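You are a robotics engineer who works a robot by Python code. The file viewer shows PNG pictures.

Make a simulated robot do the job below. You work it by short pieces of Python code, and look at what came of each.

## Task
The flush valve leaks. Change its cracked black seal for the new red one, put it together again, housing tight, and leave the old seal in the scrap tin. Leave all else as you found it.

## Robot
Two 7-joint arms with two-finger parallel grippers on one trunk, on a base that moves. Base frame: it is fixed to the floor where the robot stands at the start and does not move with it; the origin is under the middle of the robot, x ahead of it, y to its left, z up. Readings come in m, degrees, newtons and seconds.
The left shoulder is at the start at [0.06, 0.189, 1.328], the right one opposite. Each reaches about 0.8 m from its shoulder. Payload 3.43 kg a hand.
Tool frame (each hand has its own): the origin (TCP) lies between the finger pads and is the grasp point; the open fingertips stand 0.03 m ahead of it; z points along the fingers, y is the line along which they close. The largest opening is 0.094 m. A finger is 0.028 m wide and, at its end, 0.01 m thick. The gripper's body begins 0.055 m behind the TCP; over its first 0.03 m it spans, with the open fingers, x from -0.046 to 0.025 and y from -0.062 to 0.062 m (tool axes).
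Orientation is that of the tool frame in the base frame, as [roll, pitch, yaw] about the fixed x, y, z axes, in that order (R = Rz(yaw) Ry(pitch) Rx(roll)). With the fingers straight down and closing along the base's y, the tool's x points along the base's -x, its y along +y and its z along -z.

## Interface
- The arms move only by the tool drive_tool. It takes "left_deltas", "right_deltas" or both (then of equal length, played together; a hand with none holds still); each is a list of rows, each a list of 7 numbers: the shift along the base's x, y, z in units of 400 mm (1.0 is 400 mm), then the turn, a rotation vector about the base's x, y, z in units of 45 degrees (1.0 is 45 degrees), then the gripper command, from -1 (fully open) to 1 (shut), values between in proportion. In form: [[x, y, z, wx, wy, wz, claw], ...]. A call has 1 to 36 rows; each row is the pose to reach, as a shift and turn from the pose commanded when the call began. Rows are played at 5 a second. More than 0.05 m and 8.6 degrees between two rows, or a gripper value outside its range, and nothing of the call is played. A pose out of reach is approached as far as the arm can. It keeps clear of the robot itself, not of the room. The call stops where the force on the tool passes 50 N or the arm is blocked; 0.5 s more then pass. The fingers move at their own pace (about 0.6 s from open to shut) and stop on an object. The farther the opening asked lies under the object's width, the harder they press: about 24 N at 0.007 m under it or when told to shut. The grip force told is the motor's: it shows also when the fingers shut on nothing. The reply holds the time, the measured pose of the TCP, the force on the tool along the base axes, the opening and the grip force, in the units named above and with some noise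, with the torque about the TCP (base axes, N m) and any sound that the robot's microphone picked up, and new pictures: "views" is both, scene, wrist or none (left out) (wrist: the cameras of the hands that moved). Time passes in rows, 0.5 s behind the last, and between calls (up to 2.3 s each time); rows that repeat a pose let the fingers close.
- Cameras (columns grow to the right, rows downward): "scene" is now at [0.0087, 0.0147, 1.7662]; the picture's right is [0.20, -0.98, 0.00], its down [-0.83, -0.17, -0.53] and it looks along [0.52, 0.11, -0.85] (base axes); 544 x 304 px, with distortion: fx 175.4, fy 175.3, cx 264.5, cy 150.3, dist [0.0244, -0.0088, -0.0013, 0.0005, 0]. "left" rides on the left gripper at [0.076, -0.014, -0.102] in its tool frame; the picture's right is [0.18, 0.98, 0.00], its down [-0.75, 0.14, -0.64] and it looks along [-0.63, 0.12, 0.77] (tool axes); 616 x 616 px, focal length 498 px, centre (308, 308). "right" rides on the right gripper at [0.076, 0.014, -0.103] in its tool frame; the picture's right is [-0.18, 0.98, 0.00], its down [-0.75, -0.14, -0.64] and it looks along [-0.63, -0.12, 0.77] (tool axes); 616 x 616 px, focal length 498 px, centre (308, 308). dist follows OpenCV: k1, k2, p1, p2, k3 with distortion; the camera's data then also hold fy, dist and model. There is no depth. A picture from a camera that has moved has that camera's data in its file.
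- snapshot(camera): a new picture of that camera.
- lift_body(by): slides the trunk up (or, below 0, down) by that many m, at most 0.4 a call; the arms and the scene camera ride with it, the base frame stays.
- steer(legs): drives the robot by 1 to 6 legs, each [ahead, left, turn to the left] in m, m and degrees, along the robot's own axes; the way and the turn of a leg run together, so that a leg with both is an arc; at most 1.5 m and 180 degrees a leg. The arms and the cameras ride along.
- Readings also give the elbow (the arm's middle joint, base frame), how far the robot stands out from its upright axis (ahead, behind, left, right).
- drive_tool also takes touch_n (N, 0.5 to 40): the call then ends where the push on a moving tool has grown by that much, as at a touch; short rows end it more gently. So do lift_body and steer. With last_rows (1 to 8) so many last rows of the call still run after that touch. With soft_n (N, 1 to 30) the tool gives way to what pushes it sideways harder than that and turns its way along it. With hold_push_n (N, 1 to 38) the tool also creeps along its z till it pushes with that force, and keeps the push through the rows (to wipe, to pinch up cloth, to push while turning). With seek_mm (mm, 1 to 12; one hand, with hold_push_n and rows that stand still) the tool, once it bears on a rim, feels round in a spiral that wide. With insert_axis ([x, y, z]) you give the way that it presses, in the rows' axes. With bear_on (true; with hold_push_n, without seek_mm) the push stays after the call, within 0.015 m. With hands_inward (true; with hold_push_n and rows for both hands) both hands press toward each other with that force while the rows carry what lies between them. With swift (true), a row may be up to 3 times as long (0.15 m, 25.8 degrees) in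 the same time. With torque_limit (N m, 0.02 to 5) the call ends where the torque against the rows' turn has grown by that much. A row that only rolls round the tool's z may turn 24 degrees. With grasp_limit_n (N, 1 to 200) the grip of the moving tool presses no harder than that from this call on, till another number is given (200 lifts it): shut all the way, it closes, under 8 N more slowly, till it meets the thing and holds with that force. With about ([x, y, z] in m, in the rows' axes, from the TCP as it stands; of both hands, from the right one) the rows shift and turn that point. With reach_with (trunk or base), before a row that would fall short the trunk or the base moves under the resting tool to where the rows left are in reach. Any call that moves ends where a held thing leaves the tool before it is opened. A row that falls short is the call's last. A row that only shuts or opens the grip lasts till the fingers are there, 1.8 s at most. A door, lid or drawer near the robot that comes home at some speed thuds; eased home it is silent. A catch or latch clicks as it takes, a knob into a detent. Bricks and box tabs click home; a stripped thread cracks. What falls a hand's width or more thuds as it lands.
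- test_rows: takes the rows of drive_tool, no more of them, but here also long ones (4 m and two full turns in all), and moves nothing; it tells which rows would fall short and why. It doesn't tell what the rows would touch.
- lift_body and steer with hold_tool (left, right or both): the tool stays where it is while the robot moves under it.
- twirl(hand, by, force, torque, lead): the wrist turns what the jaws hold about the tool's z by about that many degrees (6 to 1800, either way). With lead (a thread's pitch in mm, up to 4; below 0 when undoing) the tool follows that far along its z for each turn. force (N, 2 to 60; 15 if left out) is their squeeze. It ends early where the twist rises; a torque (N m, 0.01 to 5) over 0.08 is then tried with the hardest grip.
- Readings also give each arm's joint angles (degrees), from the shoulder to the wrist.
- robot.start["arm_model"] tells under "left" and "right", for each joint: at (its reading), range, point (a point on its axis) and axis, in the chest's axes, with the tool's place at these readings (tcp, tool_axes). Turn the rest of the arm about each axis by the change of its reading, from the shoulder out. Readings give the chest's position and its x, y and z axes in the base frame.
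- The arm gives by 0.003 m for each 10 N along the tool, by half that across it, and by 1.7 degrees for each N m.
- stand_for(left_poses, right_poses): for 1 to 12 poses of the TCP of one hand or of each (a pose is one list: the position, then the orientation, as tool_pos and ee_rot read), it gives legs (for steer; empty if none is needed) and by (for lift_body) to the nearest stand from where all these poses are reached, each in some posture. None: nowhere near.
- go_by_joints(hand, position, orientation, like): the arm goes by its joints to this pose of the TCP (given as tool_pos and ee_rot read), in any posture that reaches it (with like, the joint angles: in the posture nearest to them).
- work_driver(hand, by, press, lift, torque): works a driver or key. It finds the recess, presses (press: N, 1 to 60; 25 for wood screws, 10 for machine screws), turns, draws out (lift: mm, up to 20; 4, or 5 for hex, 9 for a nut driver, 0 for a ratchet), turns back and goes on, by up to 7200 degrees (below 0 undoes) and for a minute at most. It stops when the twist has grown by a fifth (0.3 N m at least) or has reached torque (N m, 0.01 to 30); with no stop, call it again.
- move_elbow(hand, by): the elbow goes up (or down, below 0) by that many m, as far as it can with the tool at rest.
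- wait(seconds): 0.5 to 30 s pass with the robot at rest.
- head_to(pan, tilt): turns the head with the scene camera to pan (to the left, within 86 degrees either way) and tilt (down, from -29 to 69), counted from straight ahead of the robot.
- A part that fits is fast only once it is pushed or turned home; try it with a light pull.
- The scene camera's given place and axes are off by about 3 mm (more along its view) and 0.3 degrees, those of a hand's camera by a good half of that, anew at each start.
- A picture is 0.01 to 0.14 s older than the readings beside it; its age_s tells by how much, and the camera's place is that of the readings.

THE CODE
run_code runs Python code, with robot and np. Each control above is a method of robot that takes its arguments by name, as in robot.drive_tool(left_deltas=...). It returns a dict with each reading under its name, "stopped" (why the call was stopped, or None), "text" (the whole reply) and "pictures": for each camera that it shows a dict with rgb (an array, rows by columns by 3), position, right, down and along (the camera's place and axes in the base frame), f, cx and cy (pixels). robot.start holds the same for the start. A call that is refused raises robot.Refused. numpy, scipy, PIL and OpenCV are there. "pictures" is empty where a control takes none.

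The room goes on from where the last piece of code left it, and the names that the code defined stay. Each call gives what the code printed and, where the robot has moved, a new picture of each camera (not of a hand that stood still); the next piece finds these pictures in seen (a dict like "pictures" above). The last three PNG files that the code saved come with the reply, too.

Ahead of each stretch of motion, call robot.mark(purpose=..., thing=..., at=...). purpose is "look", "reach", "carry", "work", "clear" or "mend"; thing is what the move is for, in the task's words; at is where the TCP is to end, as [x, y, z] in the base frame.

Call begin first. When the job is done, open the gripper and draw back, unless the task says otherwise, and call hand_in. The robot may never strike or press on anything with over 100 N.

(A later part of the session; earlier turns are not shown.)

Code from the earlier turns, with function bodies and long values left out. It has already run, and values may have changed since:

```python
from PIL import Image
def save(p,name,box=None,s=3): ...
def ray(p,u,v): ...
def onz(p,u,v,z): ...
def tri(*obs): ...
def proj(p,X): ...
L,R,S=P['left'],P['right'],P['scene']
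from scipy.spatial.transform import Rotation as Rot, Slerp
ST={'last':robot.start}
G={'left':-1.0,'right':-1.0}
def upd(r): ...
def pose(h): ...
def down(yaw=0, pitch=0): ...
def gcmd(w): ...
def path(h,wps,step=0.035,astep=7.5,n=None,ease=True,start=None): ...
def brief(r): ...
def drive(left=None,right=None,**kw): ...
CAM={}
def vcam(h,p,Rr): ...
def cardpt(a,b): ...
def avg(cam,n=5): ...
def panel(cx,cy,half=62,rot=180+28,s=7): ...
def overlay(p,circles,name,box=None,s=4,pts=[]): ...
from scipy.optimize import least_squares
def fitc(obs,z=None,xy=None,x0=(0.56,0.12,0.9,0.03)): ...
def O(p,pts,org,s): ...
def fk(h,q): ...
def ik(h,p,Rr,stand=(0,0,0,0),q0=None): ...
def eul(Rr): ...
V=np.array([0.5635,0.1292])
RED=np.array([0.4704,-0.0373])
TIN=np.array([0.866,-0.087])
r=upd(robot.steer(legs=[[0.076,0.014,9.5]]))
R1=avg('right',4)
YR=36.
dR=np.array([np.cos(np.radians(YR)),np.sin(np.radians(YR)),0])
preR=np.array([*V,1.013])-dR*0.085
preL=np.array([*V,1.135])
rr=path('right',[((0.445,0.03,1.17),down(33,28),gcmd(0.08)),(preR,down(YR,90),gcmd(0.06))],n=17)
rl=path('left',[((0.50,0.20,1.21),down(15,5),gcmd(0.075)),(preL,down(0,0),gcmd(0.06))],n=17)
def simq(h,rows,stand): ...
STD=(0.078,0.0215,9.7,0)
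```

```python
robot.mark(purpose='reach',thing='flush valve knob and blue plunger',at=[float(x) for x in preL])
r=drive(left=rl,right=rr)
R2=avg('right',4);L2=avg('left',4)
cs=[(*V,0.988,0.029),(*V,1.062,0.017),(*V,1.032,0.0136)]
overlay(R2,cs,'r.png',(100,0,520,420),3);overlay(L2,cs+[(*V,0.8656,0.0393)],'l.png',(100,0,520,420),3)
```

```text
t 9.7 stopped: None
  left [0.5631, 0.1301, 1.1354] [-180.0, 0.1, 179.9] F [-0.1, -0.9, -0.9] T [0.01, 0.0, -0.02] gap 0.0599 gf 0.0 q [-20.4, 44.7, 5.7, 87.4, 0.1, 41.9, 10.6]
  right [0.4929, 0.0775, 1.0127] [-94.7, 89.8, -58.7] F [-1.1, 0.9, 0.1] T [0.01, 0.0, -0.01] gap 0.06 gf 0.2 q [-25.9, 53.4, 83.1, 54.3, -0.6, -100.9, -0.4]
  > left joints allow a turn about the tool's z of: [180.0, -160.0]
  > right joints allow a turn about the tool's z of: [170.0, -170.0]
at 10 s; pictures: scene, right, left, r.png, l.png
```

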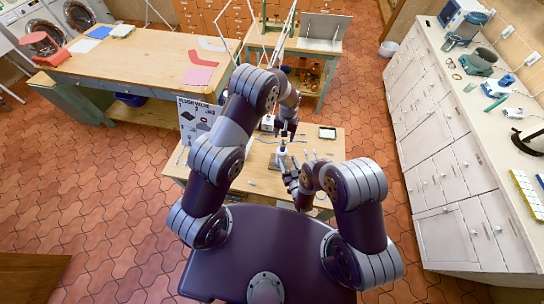

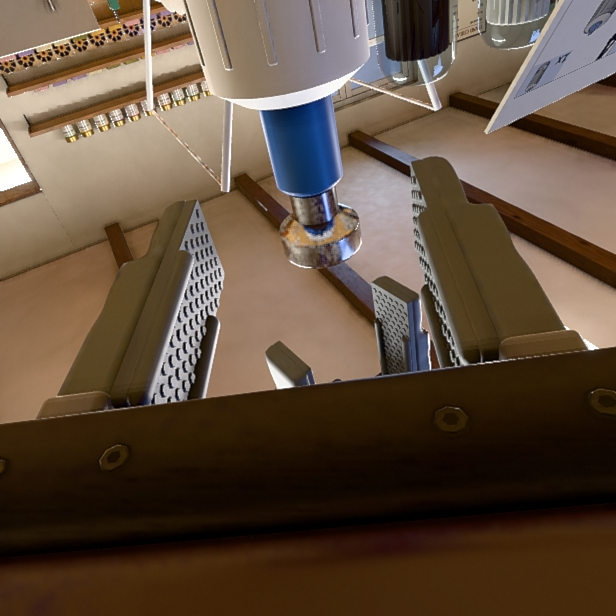

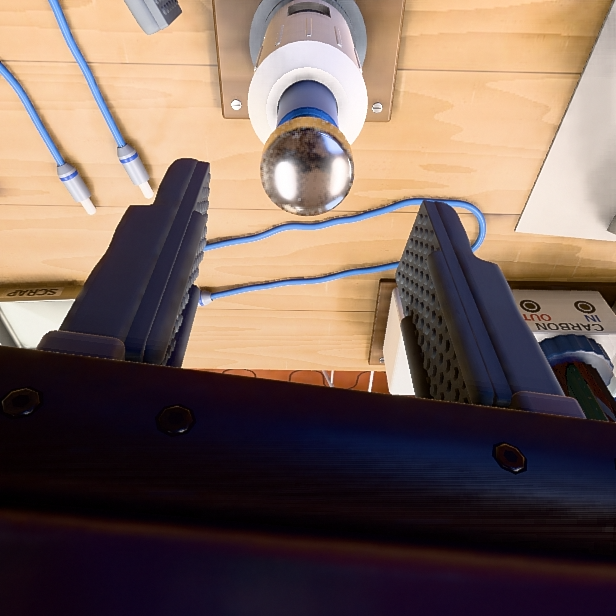

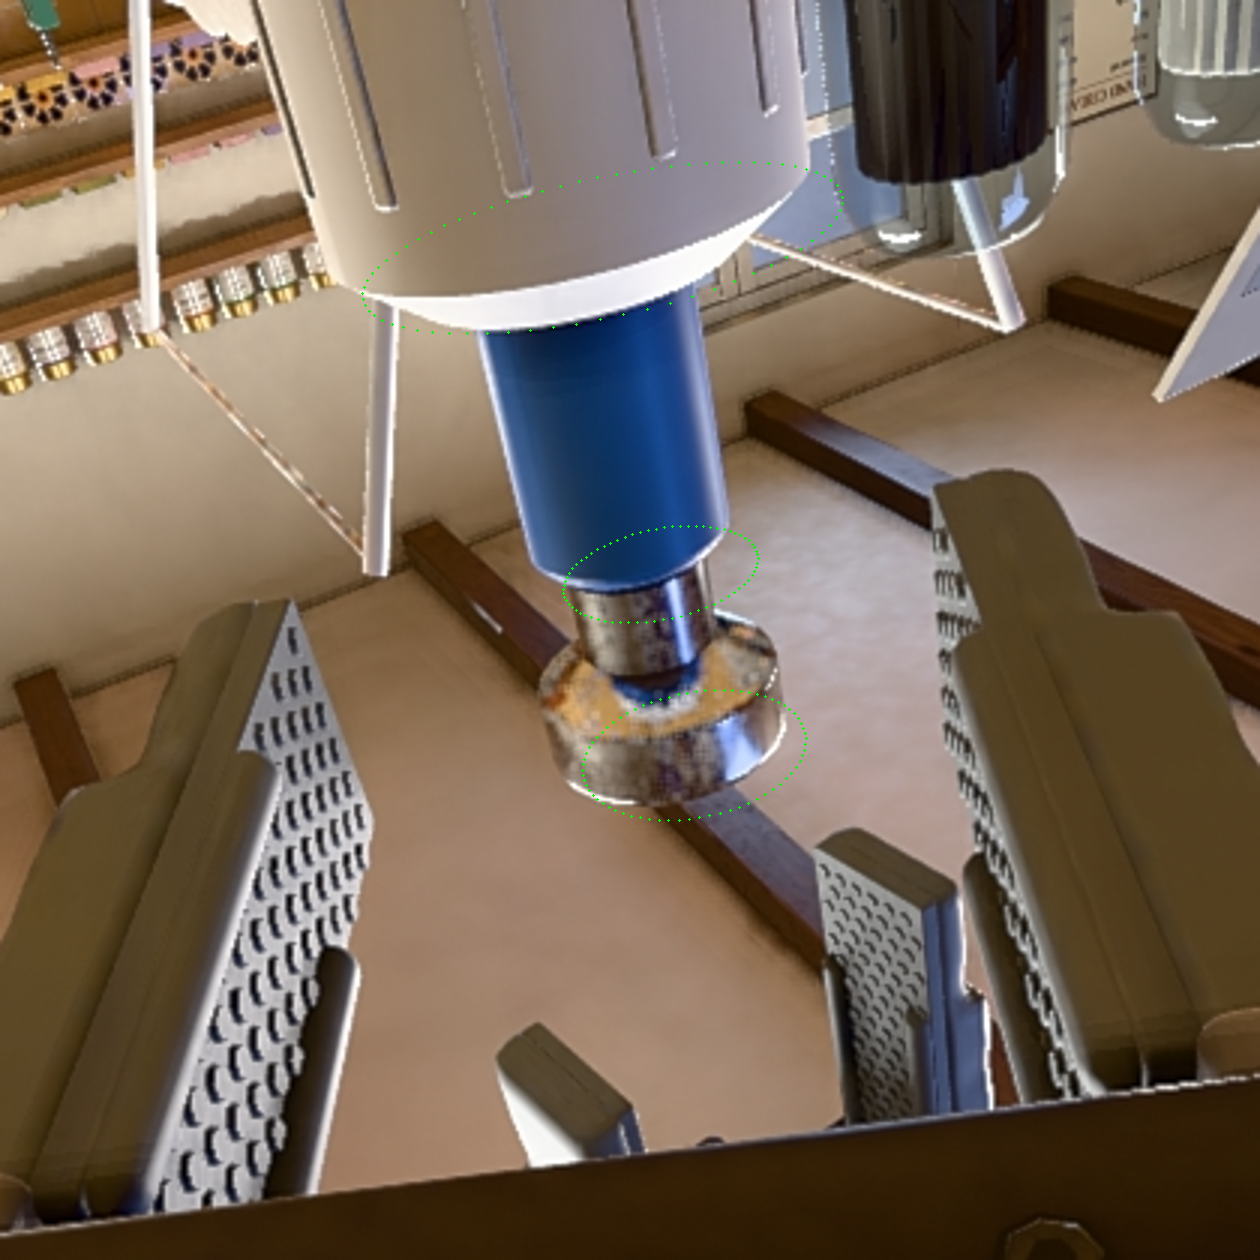

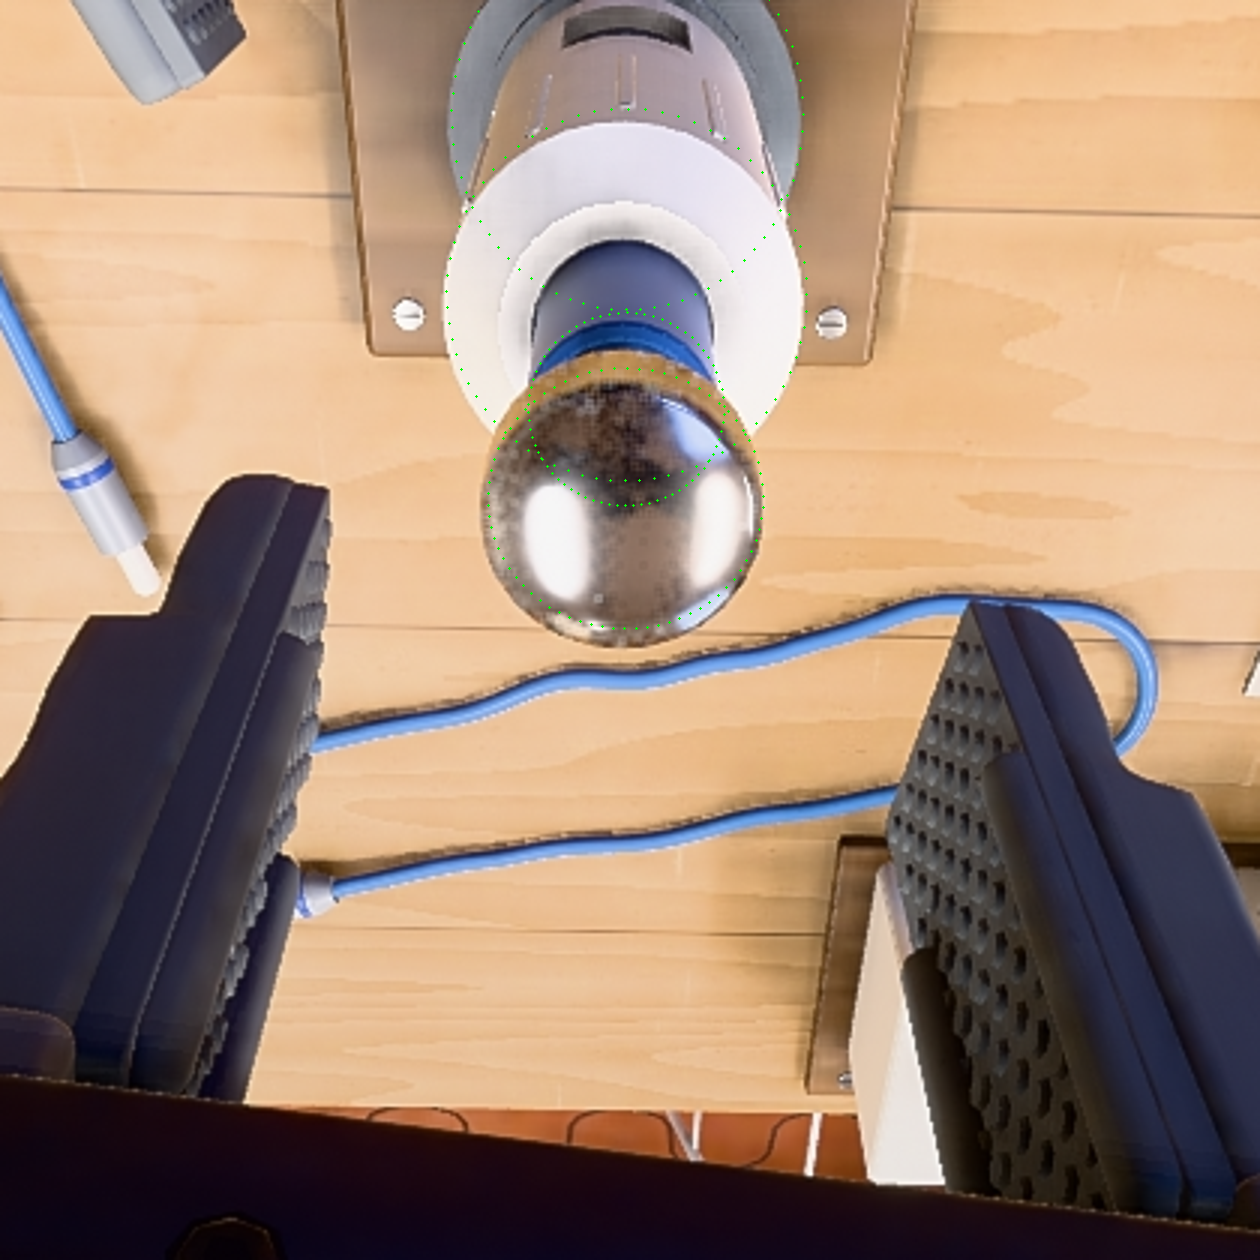

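```python
def resid_circle(p,pts,c,n=360):
    x,y,z,r_=c;t=np.linspace(0,2*np.pi,n+1)
    X=np.c_[x+r_*np.cos(t),y+r_*np.sin(t),np.full(n+1,z)]-p['position']
    d=X@p['along'];U=np.c_[p['cx']+p['f']*(X@p['right'])/d,p['cy']+p['f']*(X@p['down'])/d]
    out=[];cen=U[:-1].mean(0)
    for q in pts:
        A=U[:-1];B=U[1:];s=np.clip(((q-A)*(B-A)).sum(1)/((B-A)**2).sum(1),0,1);C=A+s[:,None]*(B-A)
        dd=np.linalg.norm(C-q,axis=1);i=dd.argmin();out.append(dd[i]*np.sign((q-C[i])@(C[i]-cen)))
    return out
def PT(pts,org,s): return np.array(pts,float)/s+np.array(org)
o=(100,0)
obs={'rim':[(L2,PT([(443,300),(470,205),(540,140),(625,121),(720,146),(785,215),(805,310),(785,390),(460,380)],o,3)),(R2,PT([(335,283),(400,295),(500,292),(600,272),(700,240),(780,202),(808,172)],o,3))],
'blue':[(L2,PT([(535,372),(575,335),(630,321),(680,337),(712,370)],o,3)),(R2,PT([(533,563),(570,585),(620,588),(680,571),(720,542),(728,520)],o,3))],
'ktop':[(L2,PT([(484,530),(510,440),(570,392),(630,383),(710,412),(755,475),(760,540),(720,610),(625,647),(540,620)],o,3)),(R2,PT([(555,770),(590,798),(650,805),(720,788),(775,750),(787,720)],o,3))],
'kbot':[(L2,PT([(490,455),(540,382),(625,351),(700,372),(750,435)],o,3)),(R2,PT([(539,700),(560,730),(620,742),(700,722),(760,690),(778,660),(755,625),(560,657)],o,3))]}
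def f(v):
    out=[]
    for i,k in enumerate(obs):
        for p,pts in obs[k]: out+=resid_circle(p,pts,(v[0],v[1],v[2+2*i],v[3+2*i]))
    return out
s=least_squares(f,[*V,0.988,0.029,1.032,0.014,1.06,0.018,1.05,0.018],x_scale=0.001);print(s.x,np.sqrt(np.mean(s.fun**2)))
for p_ in (L2,R2):
    def f1(v):
        out=[]
        for i,k in enumerate(obs):
            for p,pts in obs[k]:
                if p is p_: out+=resid_circle(p,pts,(v[0],v[1],v[2+2*i],v[3+2*i]))
        return out+[(v[3]-0.029)*1e5]
    s1=least_squares(f1,s.x,x_scale=0.001);print(s1.x,np.sqrt(np.mean(s1.fun**2)))
print('screws L2',onz(L2,100+408/3,315/3,0.8595),onz(L2,100+831/3,323/3,0.8595))
print('screws R1',[onz(R1,200+u/3,v/3,0.8595) for u,v in[(552,349),(861,292),(571,569)]])
print(tri((L2,100+408/3,315/3),(R1,200+571/3,569/3)),tri((L2,100+831/3,323/3),(L,234,234.5)),tri((L,228.5,168.25),(R,576.25,134.25),(R1,200+861/3,292/3)))
# left fingertips as seen by the right camera
pl,Rl=pose('left')
for sx in(-1,1):
    for sy in(-1,1): print(sx,sy,(proj(R2,pl+Rl.apply([0.014*sx,0.03*sy,0.03]))-o)*3,(proj(L2,pl+Rl.apply([0.014*sx,0.03*sy,0.03]))-o)*3)
```

```text
[0.5672 0.1289 0.9838 0.0301 1.0271 0.0143 1.0598 0.0178 1.049  0.0179] 1.5178984103948492
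[0.5644 0.1291 0.9905 0.029  1.0346 0.0141 1.065  0.0171 1.055  0.0173] 0.3467299227269469
[0.5644 0.126  0.9831 0.029  1.0259 0.0134 1.0574 0.0177 1.0468 0.0174] 0.48208460547438625
screws L2 [0.6152 0.0841 0.8595] [0.598  0.1868 0.8595]
screws R1 [array([0.53  , 0.0694, 0.8595]), array([0.5126, 0.1729, 0.8595]), array([0.6135, 0.0834, 0.8595])]
(array([0.6164, 0.084 , 0.8548]), [0.0005, 0.0005]) (array([0.5992, 0.1873, 0.8545]), [0.0005, 0.0005]) (array([0.5127, 0.1735, 0.8588]), [0.0004, 0.0004, 0.0004])
-1 -1 [ 548.133  1013.2339] [328.3417 756.0099]
-1 1 [814.709  844.9076] [878.4886 840.9426]
1 -1 [ 646.2308 1099.0194] [346.0004 508.5144]
1 1 [924.7512 910.664 ] [961.878  615.5406]
at 10 s; pictures: none, as the robot has not moved
```

```python
def toolframe(h,p):
    # tool rotation and TCP implied by a picture's nominal camera pose
    c=CAM[h];A=np.c_[c['right'],c['down'],c['along']];B=np.c_[p['right'],p['down'],p['along']]
    Rm=Rot.from_matrix(B@np.linalg.inv(A));return p['position']-Rm.apply(c['pos']),Rm
def corr(h,p,e):
    tp,Rm=toolframe(h,p);c=CAM[h];dRr=Rot.from_rotvec(e[3:6])
    q=dict(p);q['position']=tp+Rm.apply(c['pos']+e[:3])
    for k in('right','down','along'): q[k]=Rm.apply(dRr.apply(c[k]))
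    return q
views={'L':('left',L),'R':('right',R),'R1':('right',R1),'L2':('left',L2),'R2':('right',R2)}
ptobs={'sNL':[('L',228.5,168.25),('R',576.25,134.25),('R1',200+861/3,292/3)],
 'sFL':[('L',234,234.5),('L2',100+831/3,323/3)],'sFR':[('R1',200+571/3,569/3),('L2',100+408/3,315/3)],
 'r1':[('L',56.75,113.75),('R',404.25,140.75),('R1',200+328/3,220/3)],'r2':[('L',4.25,113),('R',357.5,157),('R1',200+173/3,251/3)],
 'plug':[('R',310+490/4,70+885/4),('R1',200+396/3,762/3),('L2',100+150/3,590/3)]}
cobs={k:[('L2' if p is L2 else 'R2',pts) for p,pts in v] for k,v in obs.items()}
cobs['rim']+=[('L',PT([(590,852),(640,846),(700,862),(750,910),(767,965),(750,1015),(690,1043),(535,970)],(0,30),4)),('R1',PT([(815,519),(760,531),(712,575),(694,625),(715,675),(770,696)],(200,0),3))]
cobs['fl']=[('L',PT([(603,660),(640,600),(720,573),(800,590),(860,650),(878,720),(860,775),(825,805)],(0,30),4)),('R1',PT([(604,450),(625,390),(670,350),(730,334),(790,352),(826,415),(620,510)],(200,0),3)),('L2',PT([(447,120),(460,50),(802,125),(792,50)],o,3))]
def bundle(v,ret=False):
    E={'left':v[0:6],'right':v[6:12]};i=12;cams={}
    out=list(np.r_[v[0:3]/0.0012,v[3:6]/0.003,v[6:9]/0.0012,v[9:12]/0.003])
    for k,(h,p) in views.items():
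        q=corr(h,p,E[h]);q['position']=q['position']+v[i:i+3];out+=list(v[i:i+3]/0.0005);i+=3;cams[k]=q
    X={}
    for k,ob in ptobs.items():
        X[k]=v[i:i+3];i+=3
        for c,u,w in ob: out+=list((proj(cams[c],X[k])-[u,w])/0.5)
    out+=[(X['sNL'][2]-X['sFL'][2])/0.0002,(X['sNL'][2]-X['sFR'][2])/0.0002,(X['r1'][2]-X['r2'][2])/0.0002]
    ax=v[i:i+2];i+=2;C={}
    out+=list(((X['sNL']+X['sFR'])[:2]/2-ax)/0.0004)
    for k,ob in cobs.items():
        C[k]=v[i:i+2];i+=2
        for c,pts in ob: out+=list(np.array(resid_circle(cams[c],pts,(*ax,*C[k]),n=90))/0.7)
    if ret: return E,X,ax,C
    return out
v0=np.r_[np.zeros(12+15),np.concatenate([tri(*[(views[c][1],u,w) for c,u,w in ob])[0] for ob in ptobs.values()]),V,[0.987,0.029,1.03,0.014,1.06,0.018,1.05,0.018,0.865,0.04]]
sb=least_squares(bundle,v0,x_scale=0.001);E,X,ax,C=bundle(sb.x,True)
print(np.sqrt(np.mean(sb.fun**2)));print(E);print(X);print(ax);print(C);print(sb.x[12:27])
cov=np.linalg.inv(sb.jac.T@sb.jac);print(np.sqrt(np.diag(cov))[-12:])
```

```text
0.6051851346302555
{'left': array([-0.0007, -0.001 ,  0.0009, -0.0012, -0.0025, -0.    ]), 'right': array([-0.0013,  0.0008,  0.0011,  0.0035, -0.0009,  0.0027])}
{'sNL': array([0.5164, 0.1731, 0.8544]), 'sFL': array([0.601 , 0.1868, 0.8544]), 'sFR': array([0.6182, 0.083 , 0.8544]), 'r1': array([ 0.4907, -0.0089,  0.8508]), 'r2': array([ 0.4995, -0.0619,  0.8509]), 'plug': array([0.7124, 0.0161, 0.8452])}
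[0.5671 0.1284]
{'rim': array([0.9853, 0.0294]), 'blue': array([1.0284, 0.0139]), 'ktop': array([1.0609, 0.0175]), 'kbot': array([1.0499, 0.0175]), 'fl': array([0.8619, 0.0399])}
[ 0.      0.0001 -0.     -0.0001 -0.0003 -0.0001  0.0002 -0.0001  0.0001
  0.0001 -0.0002 -0.0002 -0.0002  0.0006  0.0001]
[0.0007 0.0009 0.0008 0.0001 0.0008 0.0001 0.0009 0.0001 0.0009 0.0001
 0.0013 0.0002]
at 10 s; pictures: none, as the robot has not moved
```

```python
V=ax.copy();EE={k:v.copy() for k,v in E.items()}
def cam(h,n=4): return corr(h,avg(h,n),EE[h])
gR=np.array([*V,1.0125])-dR*0.014
gL=np.array([*V,1.072])
rr=path('right',[(np.array([*V,1.0125])-dR*0.05,down(YR,90),gcmd(0.052)),(gR,down(YR,90),gcmd(0.045))],n=6)
rl=path('left',[((*V,1.11),down(0,0),gcmd(0.056)),(gL,down(0,0),gcmd(0.052))],n=6)
print(robot.test_rows(left_deltas=rl,right_deltas=rr)['text'])
robot.mark(purpose='reach',thing='flush valve knob and blue plunger',at=[float(x) for x in gL])
rr+=[rr[-1][:6]+[gcmd(0.032)],rr[-1][:6]+[gcmd(0.018)],rr[-1][:6]+[gcmd(0.018)]]
rl+=[rl[-1][:6]+[gcmd(0.040)],rl[-1][:6]+[gcmd(0.025)],rl[-1][:6]+[gcmd(0.025)]]
r=drive(left=rl,right=rr)
```

```text
every row is in reach
t 12.5 stopped: None
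  left [0.5661, 0.1267, 1.0727] [179.9, -0.1, -179.9] F [-0.2, 3.8, 0.0] T [0.05, 0.02, 0.02] gap 0.0341 gf 21.9 q [-20.6, 52.2, 8.1, 83.4, -0.2, 36.3, 11.2]
  right [0.5571, 0.1209, 1.0136] [61.9, 89.6, 97.8] F [1.2, -3.4, 1.4] T [0.01, -0.03, -0.06] gap 0.0265 gf 22.5 q [-25.4, 58.4, 72.9, 47.7, -0.8, -89.3, 0.3]
  > left joints allow a turn about the tool's z of: [180.0, -160.0]
  > right joints allow a turn about the tool's z of: [170.0, -170.0]
at 13 s; pictures: scene, right, left
```

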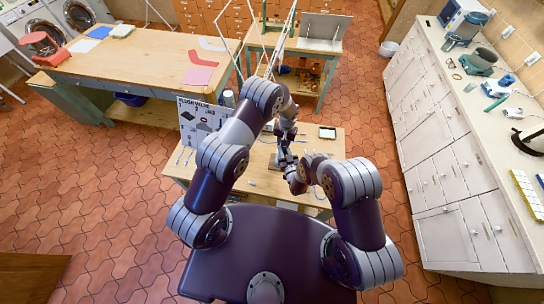

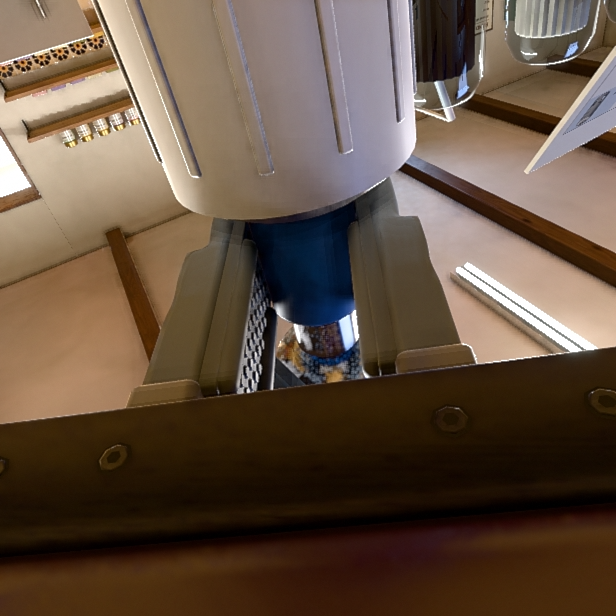

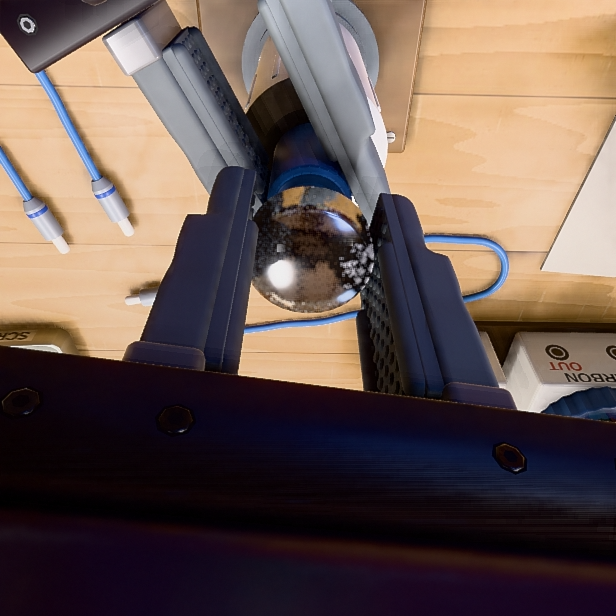

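```python
KNOB_GRIP=pose('left')
def lin(h,d,n,g=None,rot=(0,0,0)):
    g=G[h] if g is None else g
    return [[*(np.array(d)*(i+1)/n/0.4).tolist(),*(np.array(rot)*(i+1)/n/45).tolist(),g] for i in range(n)]
robot.mark(purpose='work',thing='flush valve knob',at=[0.566,0.127,1.105])
r=drive(left=lin('left',(0,0,0.032),8),touch_n=28)
```

```text
t 14.5 stopped: None
  left [0.5671, 0.1272, 1.1056] [180.0, -0.1, 180.0] F [0.5, -0.7, 1.0] T [0.03, 0.0, -0.02] gap 0.0341 gf 22.3 q [-20.6, 48.5, 7.1, 84.7, 0.0, 39.8, 10.9]
  right [0.5571, 0.1206, 1.0126] [68.4, 89.7, 104.4] F [-1.0, -0.4, -0.1] T [-0.04, -0.01, -0.01] gap 0.0265 gf 21.8 q [-25.5, 58.3, 72.9, 47.8, -0.9, -89.2, 0.3]
  > left joints allow a turn about the tool's z of: [180.0, -160.0]
  > heard: pop
at 15 s; pictures: scene, right, left
```

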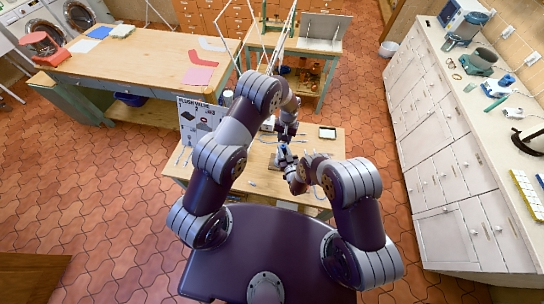

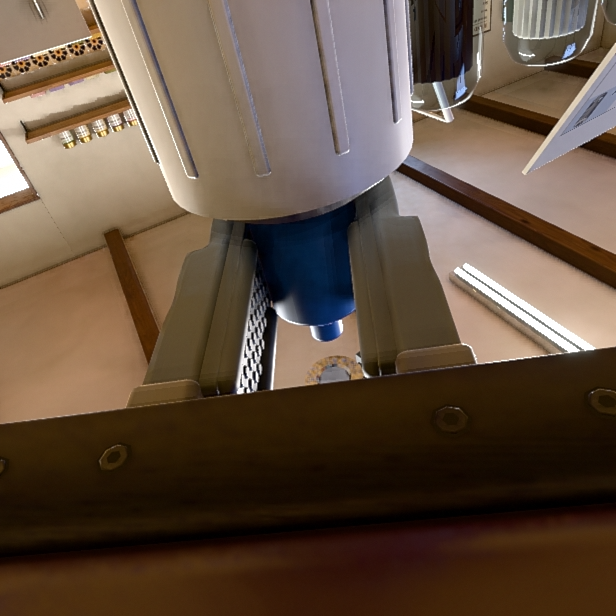

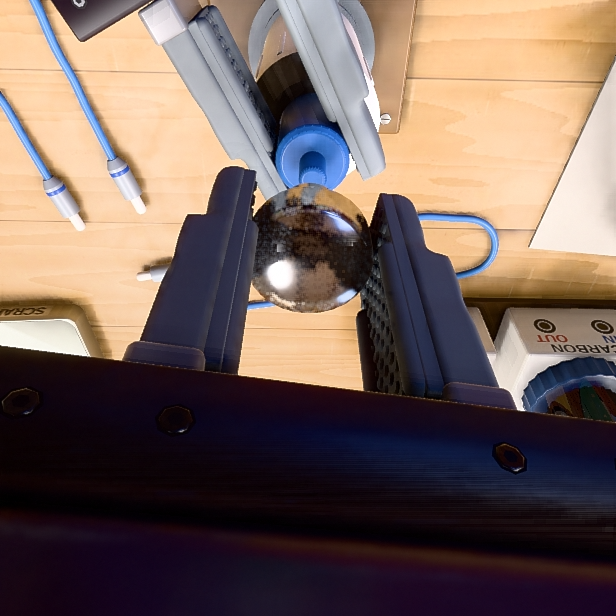

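```python
LK=cam('left');RK=cam('right')
print('plug',onz(corr('left',L,EE['left']),279,45,0.848),onz(corr('left',L,EE['left']),325,63,0.848))
KN=np.array([0.445,0.15])
p0,_=pose('right')
waitR=np.array([0.46,-0.09,1.05])
g0=G['right']
rr=[[0]*6+[gcmd(0.04)],[0]*6+[gcmd(0.055)]]
G['right']=gcmd(0.055)
rr+=path('right',[(p0-dR*0.06,down(YR,90),gcmd(0.06)),(np.array([0.475,-0.01,1.04]),down(26,50)),(waitR,down(15,0),gcmd(0.066))],n=17)
rl=path('left',[((0.54,0.19,1.108),down(0)),((0.465,0.205,1.07),),((KN[0],KN[1]+0.01,0.95),),((*KN,0.897),)],n=19)
print(robot.test_rows(left_deltas=rl,right_deltas=rr)['text'])
for i in range(19): print((pose('left')[0]+np.array(rl[i][:3])*.4).round(3),(p0+np.array(rr[i][:3])*.4).round(3))
```

```text
plug [0.3843 0.2099 0.848 ] [0.3919 0.2569 0.848 ]
every row is in reach
[0.565 0.131 1.106] [0.557 0.121 1.013]
[0.56  0.143 1.106] [0.557 0.121 1.013]
[0.552 0.162 1.107] [0.551 0.116 1.013]
[0.544 0.18  1.108] [0.531 0.102 1.013]
[0.532 0.192 1.104] [0.508 0.083 1.013]
[0.514 0.195 1.095] [0.502 0.067 1.018]
[0.496 0.199 1.086] [0.496 0.05  1.023]
[0.479 0.202 1.077] [0.491 0.034 1.027]
[0.464 0.203 1.066] [0.485 0.018 1.032]
[0.461 0.196 1.047] [0.479 0.002 1.037]
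[0.458 0.189 1.028] [ 0.474 -0.013  1.04 ]
[0.455 0.182 1.01 ] [ 0.472 -0.024  1.042]
[0.452 0.175 0.991] [ 0.47  -0.035  1.043]
[0.449 0.168 0.972] [ 0.468 -0.046  1.045]
[0.446 0.161 0.954] [ 0.466 -0.057  1.046]
[0.445 0.157 0.934] [ 0.464 -0.068  1.047]
[0.445 0.153 0.914] [ 0.462 -0.079  1.049]
[0.445 0.151 0.901] [ 0.461 -0.087  1.05 ]
[0.445 0.15  0.897] [ 0.46 -0.09  1.05]
at 15 s; pictures: scene
```

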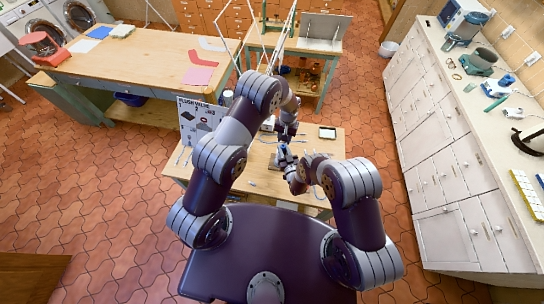

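```python
robot.mark(purpose='carry',thing='flush valve knob',at=[0.445,0.15,0.884])
r=drive(left=rl,right=rr)
r=drive(left=lin('left',(0,0,-0.022),11),touch_n=3)
```

```text
t 19.3 stopped: None
  left [0.4455, 0.1495, 0.8962] [180.0, -0.1, 180.0] F [0.2, -0.3, -0.9] T [-0.01, 0.0, -0.02] gap 0.0341 gf 21.5 q [-20.8, 63.1, 25.7, 89.1, 0.0, 2.1, 11.1]
  right [0.458, -0.09, 1.0493] [-179.6, 0.6, -164.8] F [0.2, 0.3, 0.5] T [-0.02, 0.0, -0.03] gap 0.0662 gf 0.1 q [-3.6, 44.0, 4.2, 130.2, -24.4, 0.9, 22.4]
  > left joints allow a turn about the tool's z of: [340.0, -320.0]
  > right joints allow a turn about the tool's z of: [0.0, 0.0]
t 21.8 stopped: stopped in row 10 (left hand): the force on the tool changed by as much as was asked; the commanded pose now lies on the row's line, as far along as the tool got
  left [0.4441, 0.1512, 0.8803] [180.0, -0.1, -179.9] F [-0.5, -0.6, -0.2] T [0.02, 0.03, 0.01] gap 0.0341 gf 21.8 q [-20.6, 66.0, 25.7, 86.7, 0.0, 1.6, 11.0]
  right [0.4581, -0.09, 1.0492] [-179.8, 0.5, -164.8] F [1.0, 0.0, 0.5] T [0.0, -0.04, -0.01] gap 0.0662 gf 0.0 q [-3.6, 44.4, 3.5, 130.6, -24.1, 0.8, 22.1]
  > left joints allow a turn about the tool's z of: [340.0, -320.0]
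  > stopped in row 10 (left hand): the force on the tool changed by as much as was asked; the commanded pose now lies on the row's line, as far along as the tool got
at 22 s; pictures: scene, right, left
```

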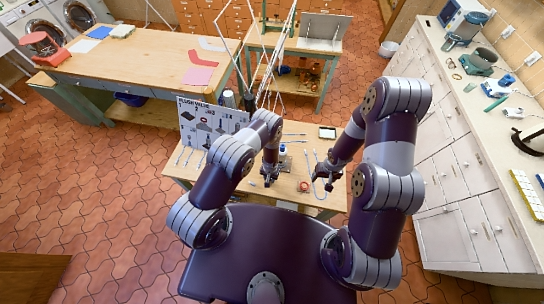

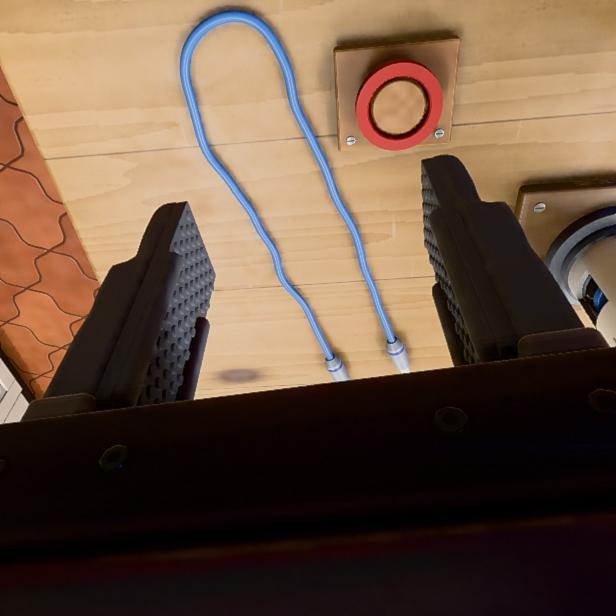

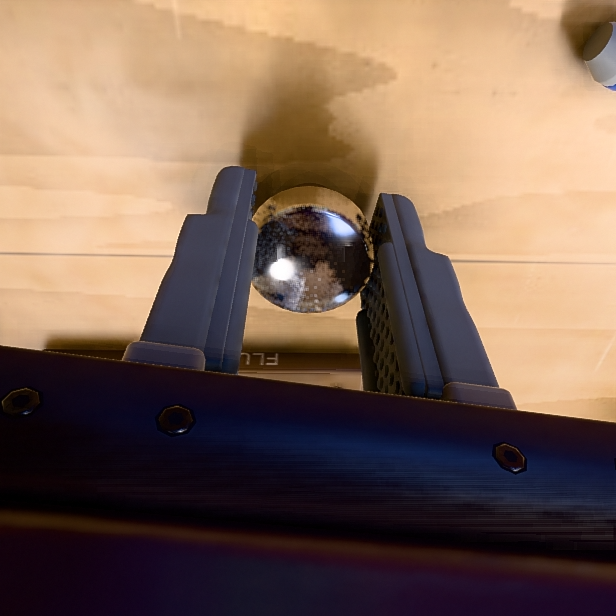

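```python
KNOB_DOWN=pose('left');R3=cam('right')
cs=[(*V,1.0284,0.014),(*V,1.032,0.011),(*V,1.046,0.0045)]
a=overlay(LK,cs,None,(255,105,375,225),7);b=overlay(RK,cs,None,(255,275,375,395),7)
Image.fromarray(np.hstack([a,b])).save('a.png')
overlay(R3,[(0.474,-0.0385,0.864,0.024)],'r.png',(320,20,480,170),6)
```

```text
at 22 s; pictures: a.png, r.png
```

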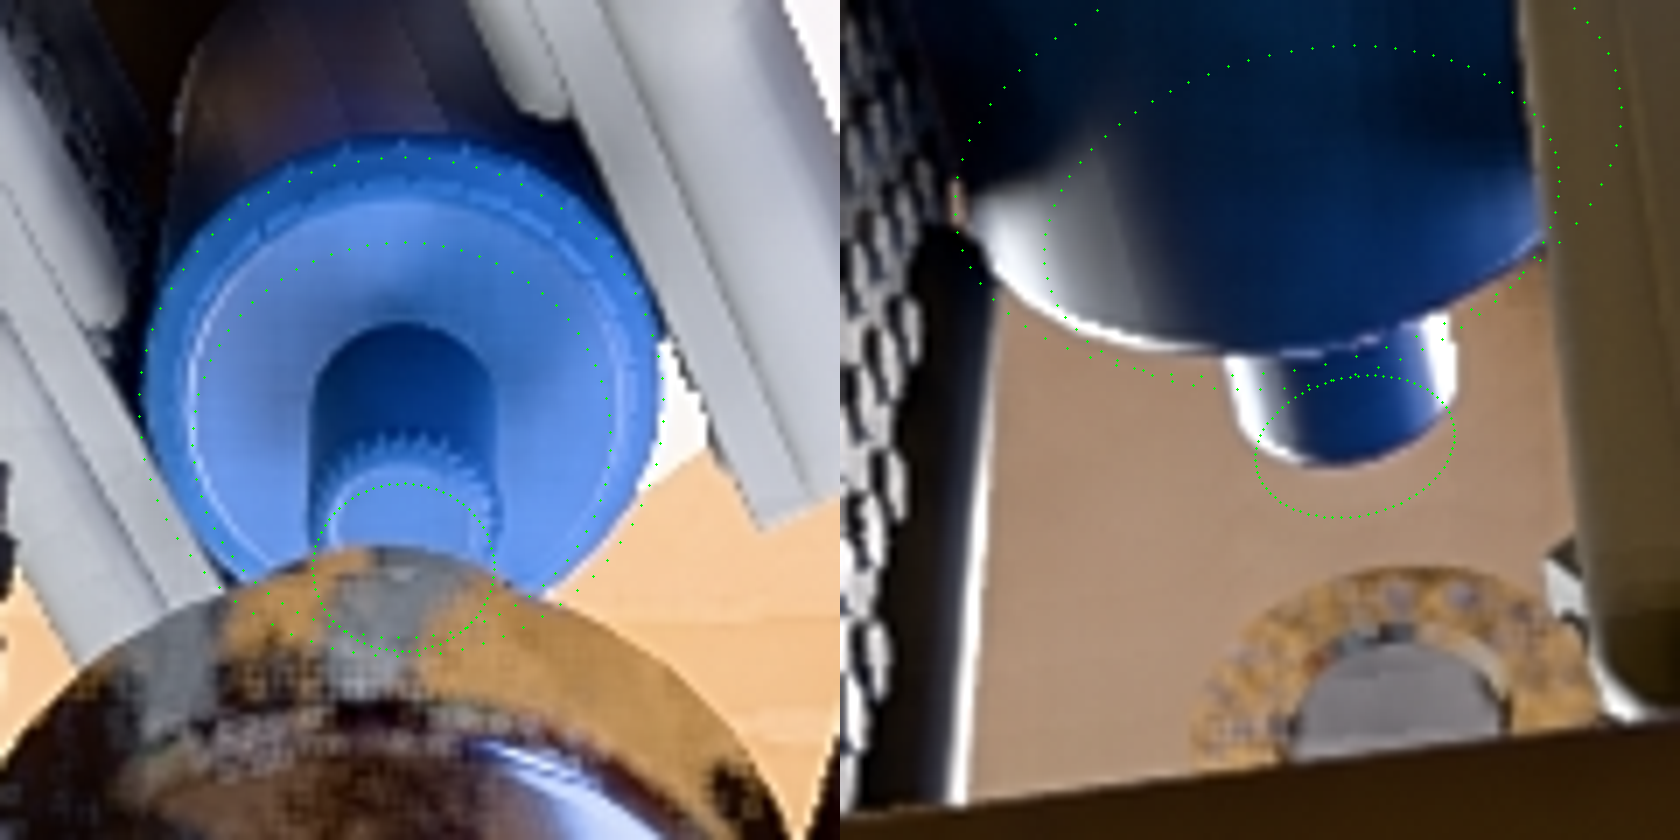

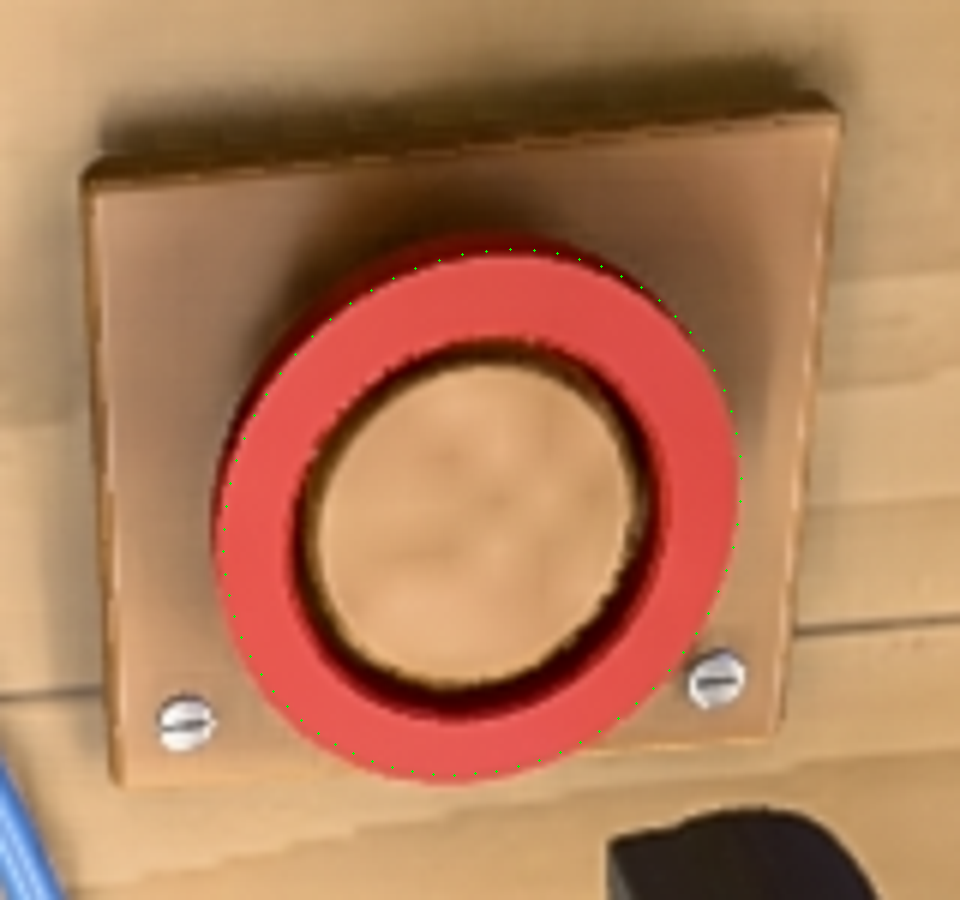

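```python
p0,_=pose('left')
rl=[[0]*6+[gcmd(0.045)],[0]*6+[gcmd(0.056)]];G['left']=gcmd(0.056)
rl+=path('left',[(p0+[0,0,0.045],down(-6)),(p0+[0.01,0,0.17],down(-70),gcmd(0.07)),((0.50,0.14,1.10),down(-110),gcmd(0.08)),((*V,1.095),down(-155)),((*V,1.05),down(-172))],step=0.035,astep=8.2)
print(len(rl),robot.test_rows(left_deltas=rl)['text'])
robot.mark(purpose='reach',thing='flush valve housing',at=[0.567,0.128,0.994])
r=drive(left=rl)
L4=cam('left')
overlay(L4,[(*V,0.9853,0.0294),(*V,1.0284,0.014),(*V,1.043,0.004)],'l.png',(130,100,500,420),3)
```

```text
27 every row is in reach
t 27.9 stopped: None
  left [0.5664, 0.1283, 1.0499] [-179.7, 0.1, 8.1] F [-0.5, 0.1, -1.1] T [0.0, 0.02, 0.01] gap 0.0797 gf 0.1 q [-20.6, 53.8, 11.4, 80.0, -0.4, 34.9, -160.7]
  right [0.4581, -0.0901, 1.0494] [-179.8, 0.5, -164.8] F [1.4, -0.2, 0.9] T [-0.01, 0.03, 0.02] gap 0.0662 gf 0.1 q [-3.6, 44.5, 3.3, 130.7, -24.1, 0.8, 22.1]
  > left joints allow a turn about the tool's z of: [10.0, -330.0]
at 28 s; pictures: scene, left, l.png
```

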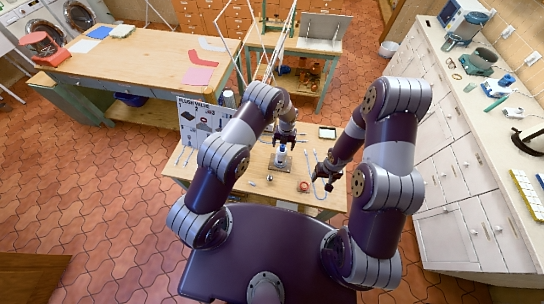

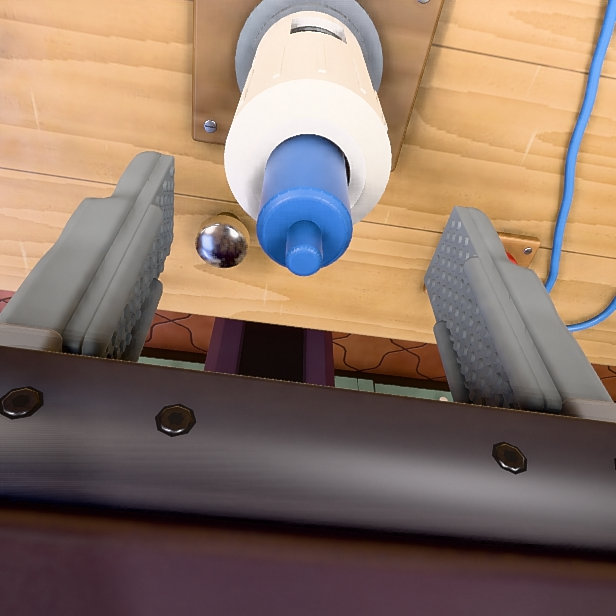

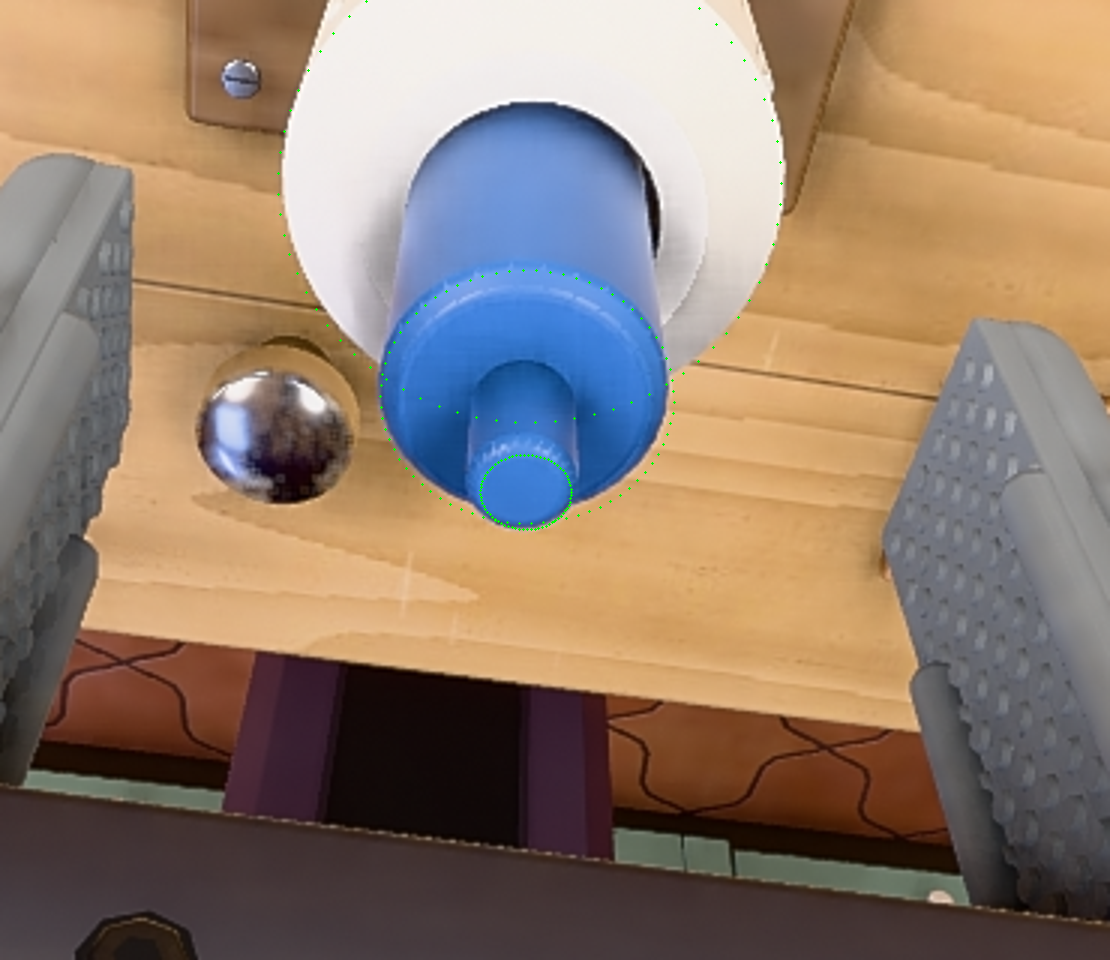

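```python
rl=path('left',[((*V,0.994),down(-172),gcmd(0.072))],n=4)
rl+=[rl[-1][:6]+[gcmd(0.062)],rl[-1][:6]+[gcmd(0.045)],rl[-1][:6]+[gcmd(0.045)],rl[-1][:6]+[gcmd(0.045)]]
r=drive(left=rl)
```

```text
t 30.3 stopped: None
  left [0.5684, 0.1308, 0.9937] [-179.8, 0.0, 8.1] F [0.2, 4.5, 0.2] T [0.09, 0.04, 0.03] gap 0.0583 gf 23.9 q [-20.4, 61.9, 12.7, 74.6, -0.4, 30.8, -160.8]
  right [0.4581, -0.0896, 1.0497] [-179.8, 0.5, -164.8] F [-0.9, 0.0, 0.2] T [0.02, -0.03, -0.01] gap 0.0662 gf 0.0 q [-3.6, 44.5, 3.3, 130.7, -24.1, 0.8, 22.1]
  > left joints allow a turn about the tool's z of: [10.0, -330.0]
at 30 s; pictures: scene, left
```

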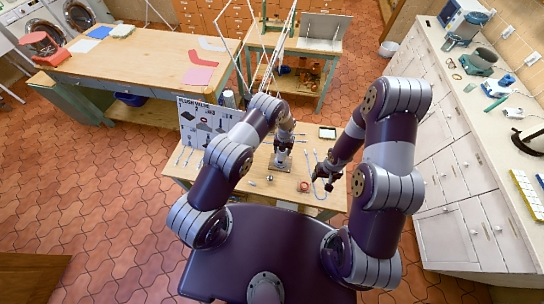

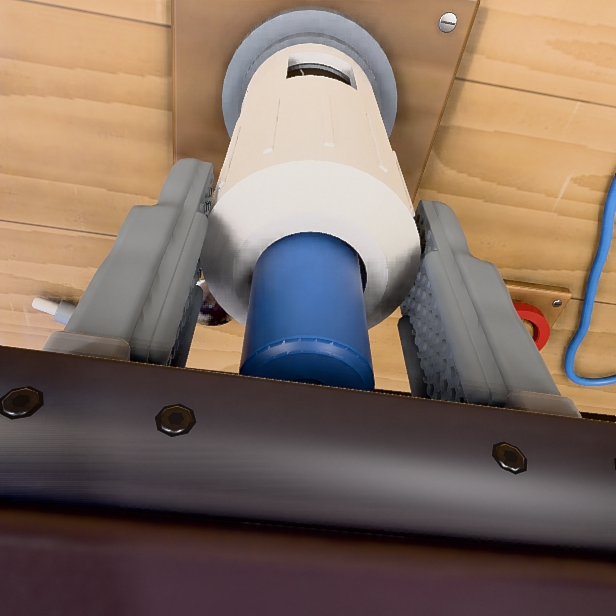

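```python
H0=cam('left');print(toolframe('left',avg('left',8))[0])
HG=pose('left')
rows=[[0,0.0006*(i+1)/8/0.4,0.0003*(i+1)/8/0.4,0,0,a/45,1.0] for i,a in enumerate([2,5,9,15,23,33,45,60])]
robot.mark(purpose='work',thing='flush valve housing',at=[0.568,0.130,0.997])
r=drive(left=rows,torque_limit=1.2)
H1=cam('left')
Image.fromarray(np.hstack([H0['rgb'][:400,150:480],H1['rgb'][:400,150:480]])).resize((1650,1000),Image.LANCZOS).save('a.png')
```

```text
[0.5701 0.1273 0.9944]
t 32.3 stopped: None
  left [0.5681, 0.1296, 0.9962] [-179.8, 0.1, 67.4] F [-2.6, 2.1, 3.0] T [0.24, 0.03, -0.04] gap 0.0583 gf 24.2 q [-20.2, 61.6, 13.2, 74.0, 0.0, 31.3, -102.0]
  right [0.4568, -0.0894, 1.0503] [-179.8, 0.5, -164.8] F [-0.6, 0.2, 0.7] T [0.05, 0.03, 0.02] gap 0.0662 gf 0.1 q [-3.6, 44.6, 3.3, 130.7, -24.1, 0.8, 22.1]
  > left joints allow a turn about the tool's z of: [70.0, -270.0]
at 32 s; pictures: scene, left, a.png
```

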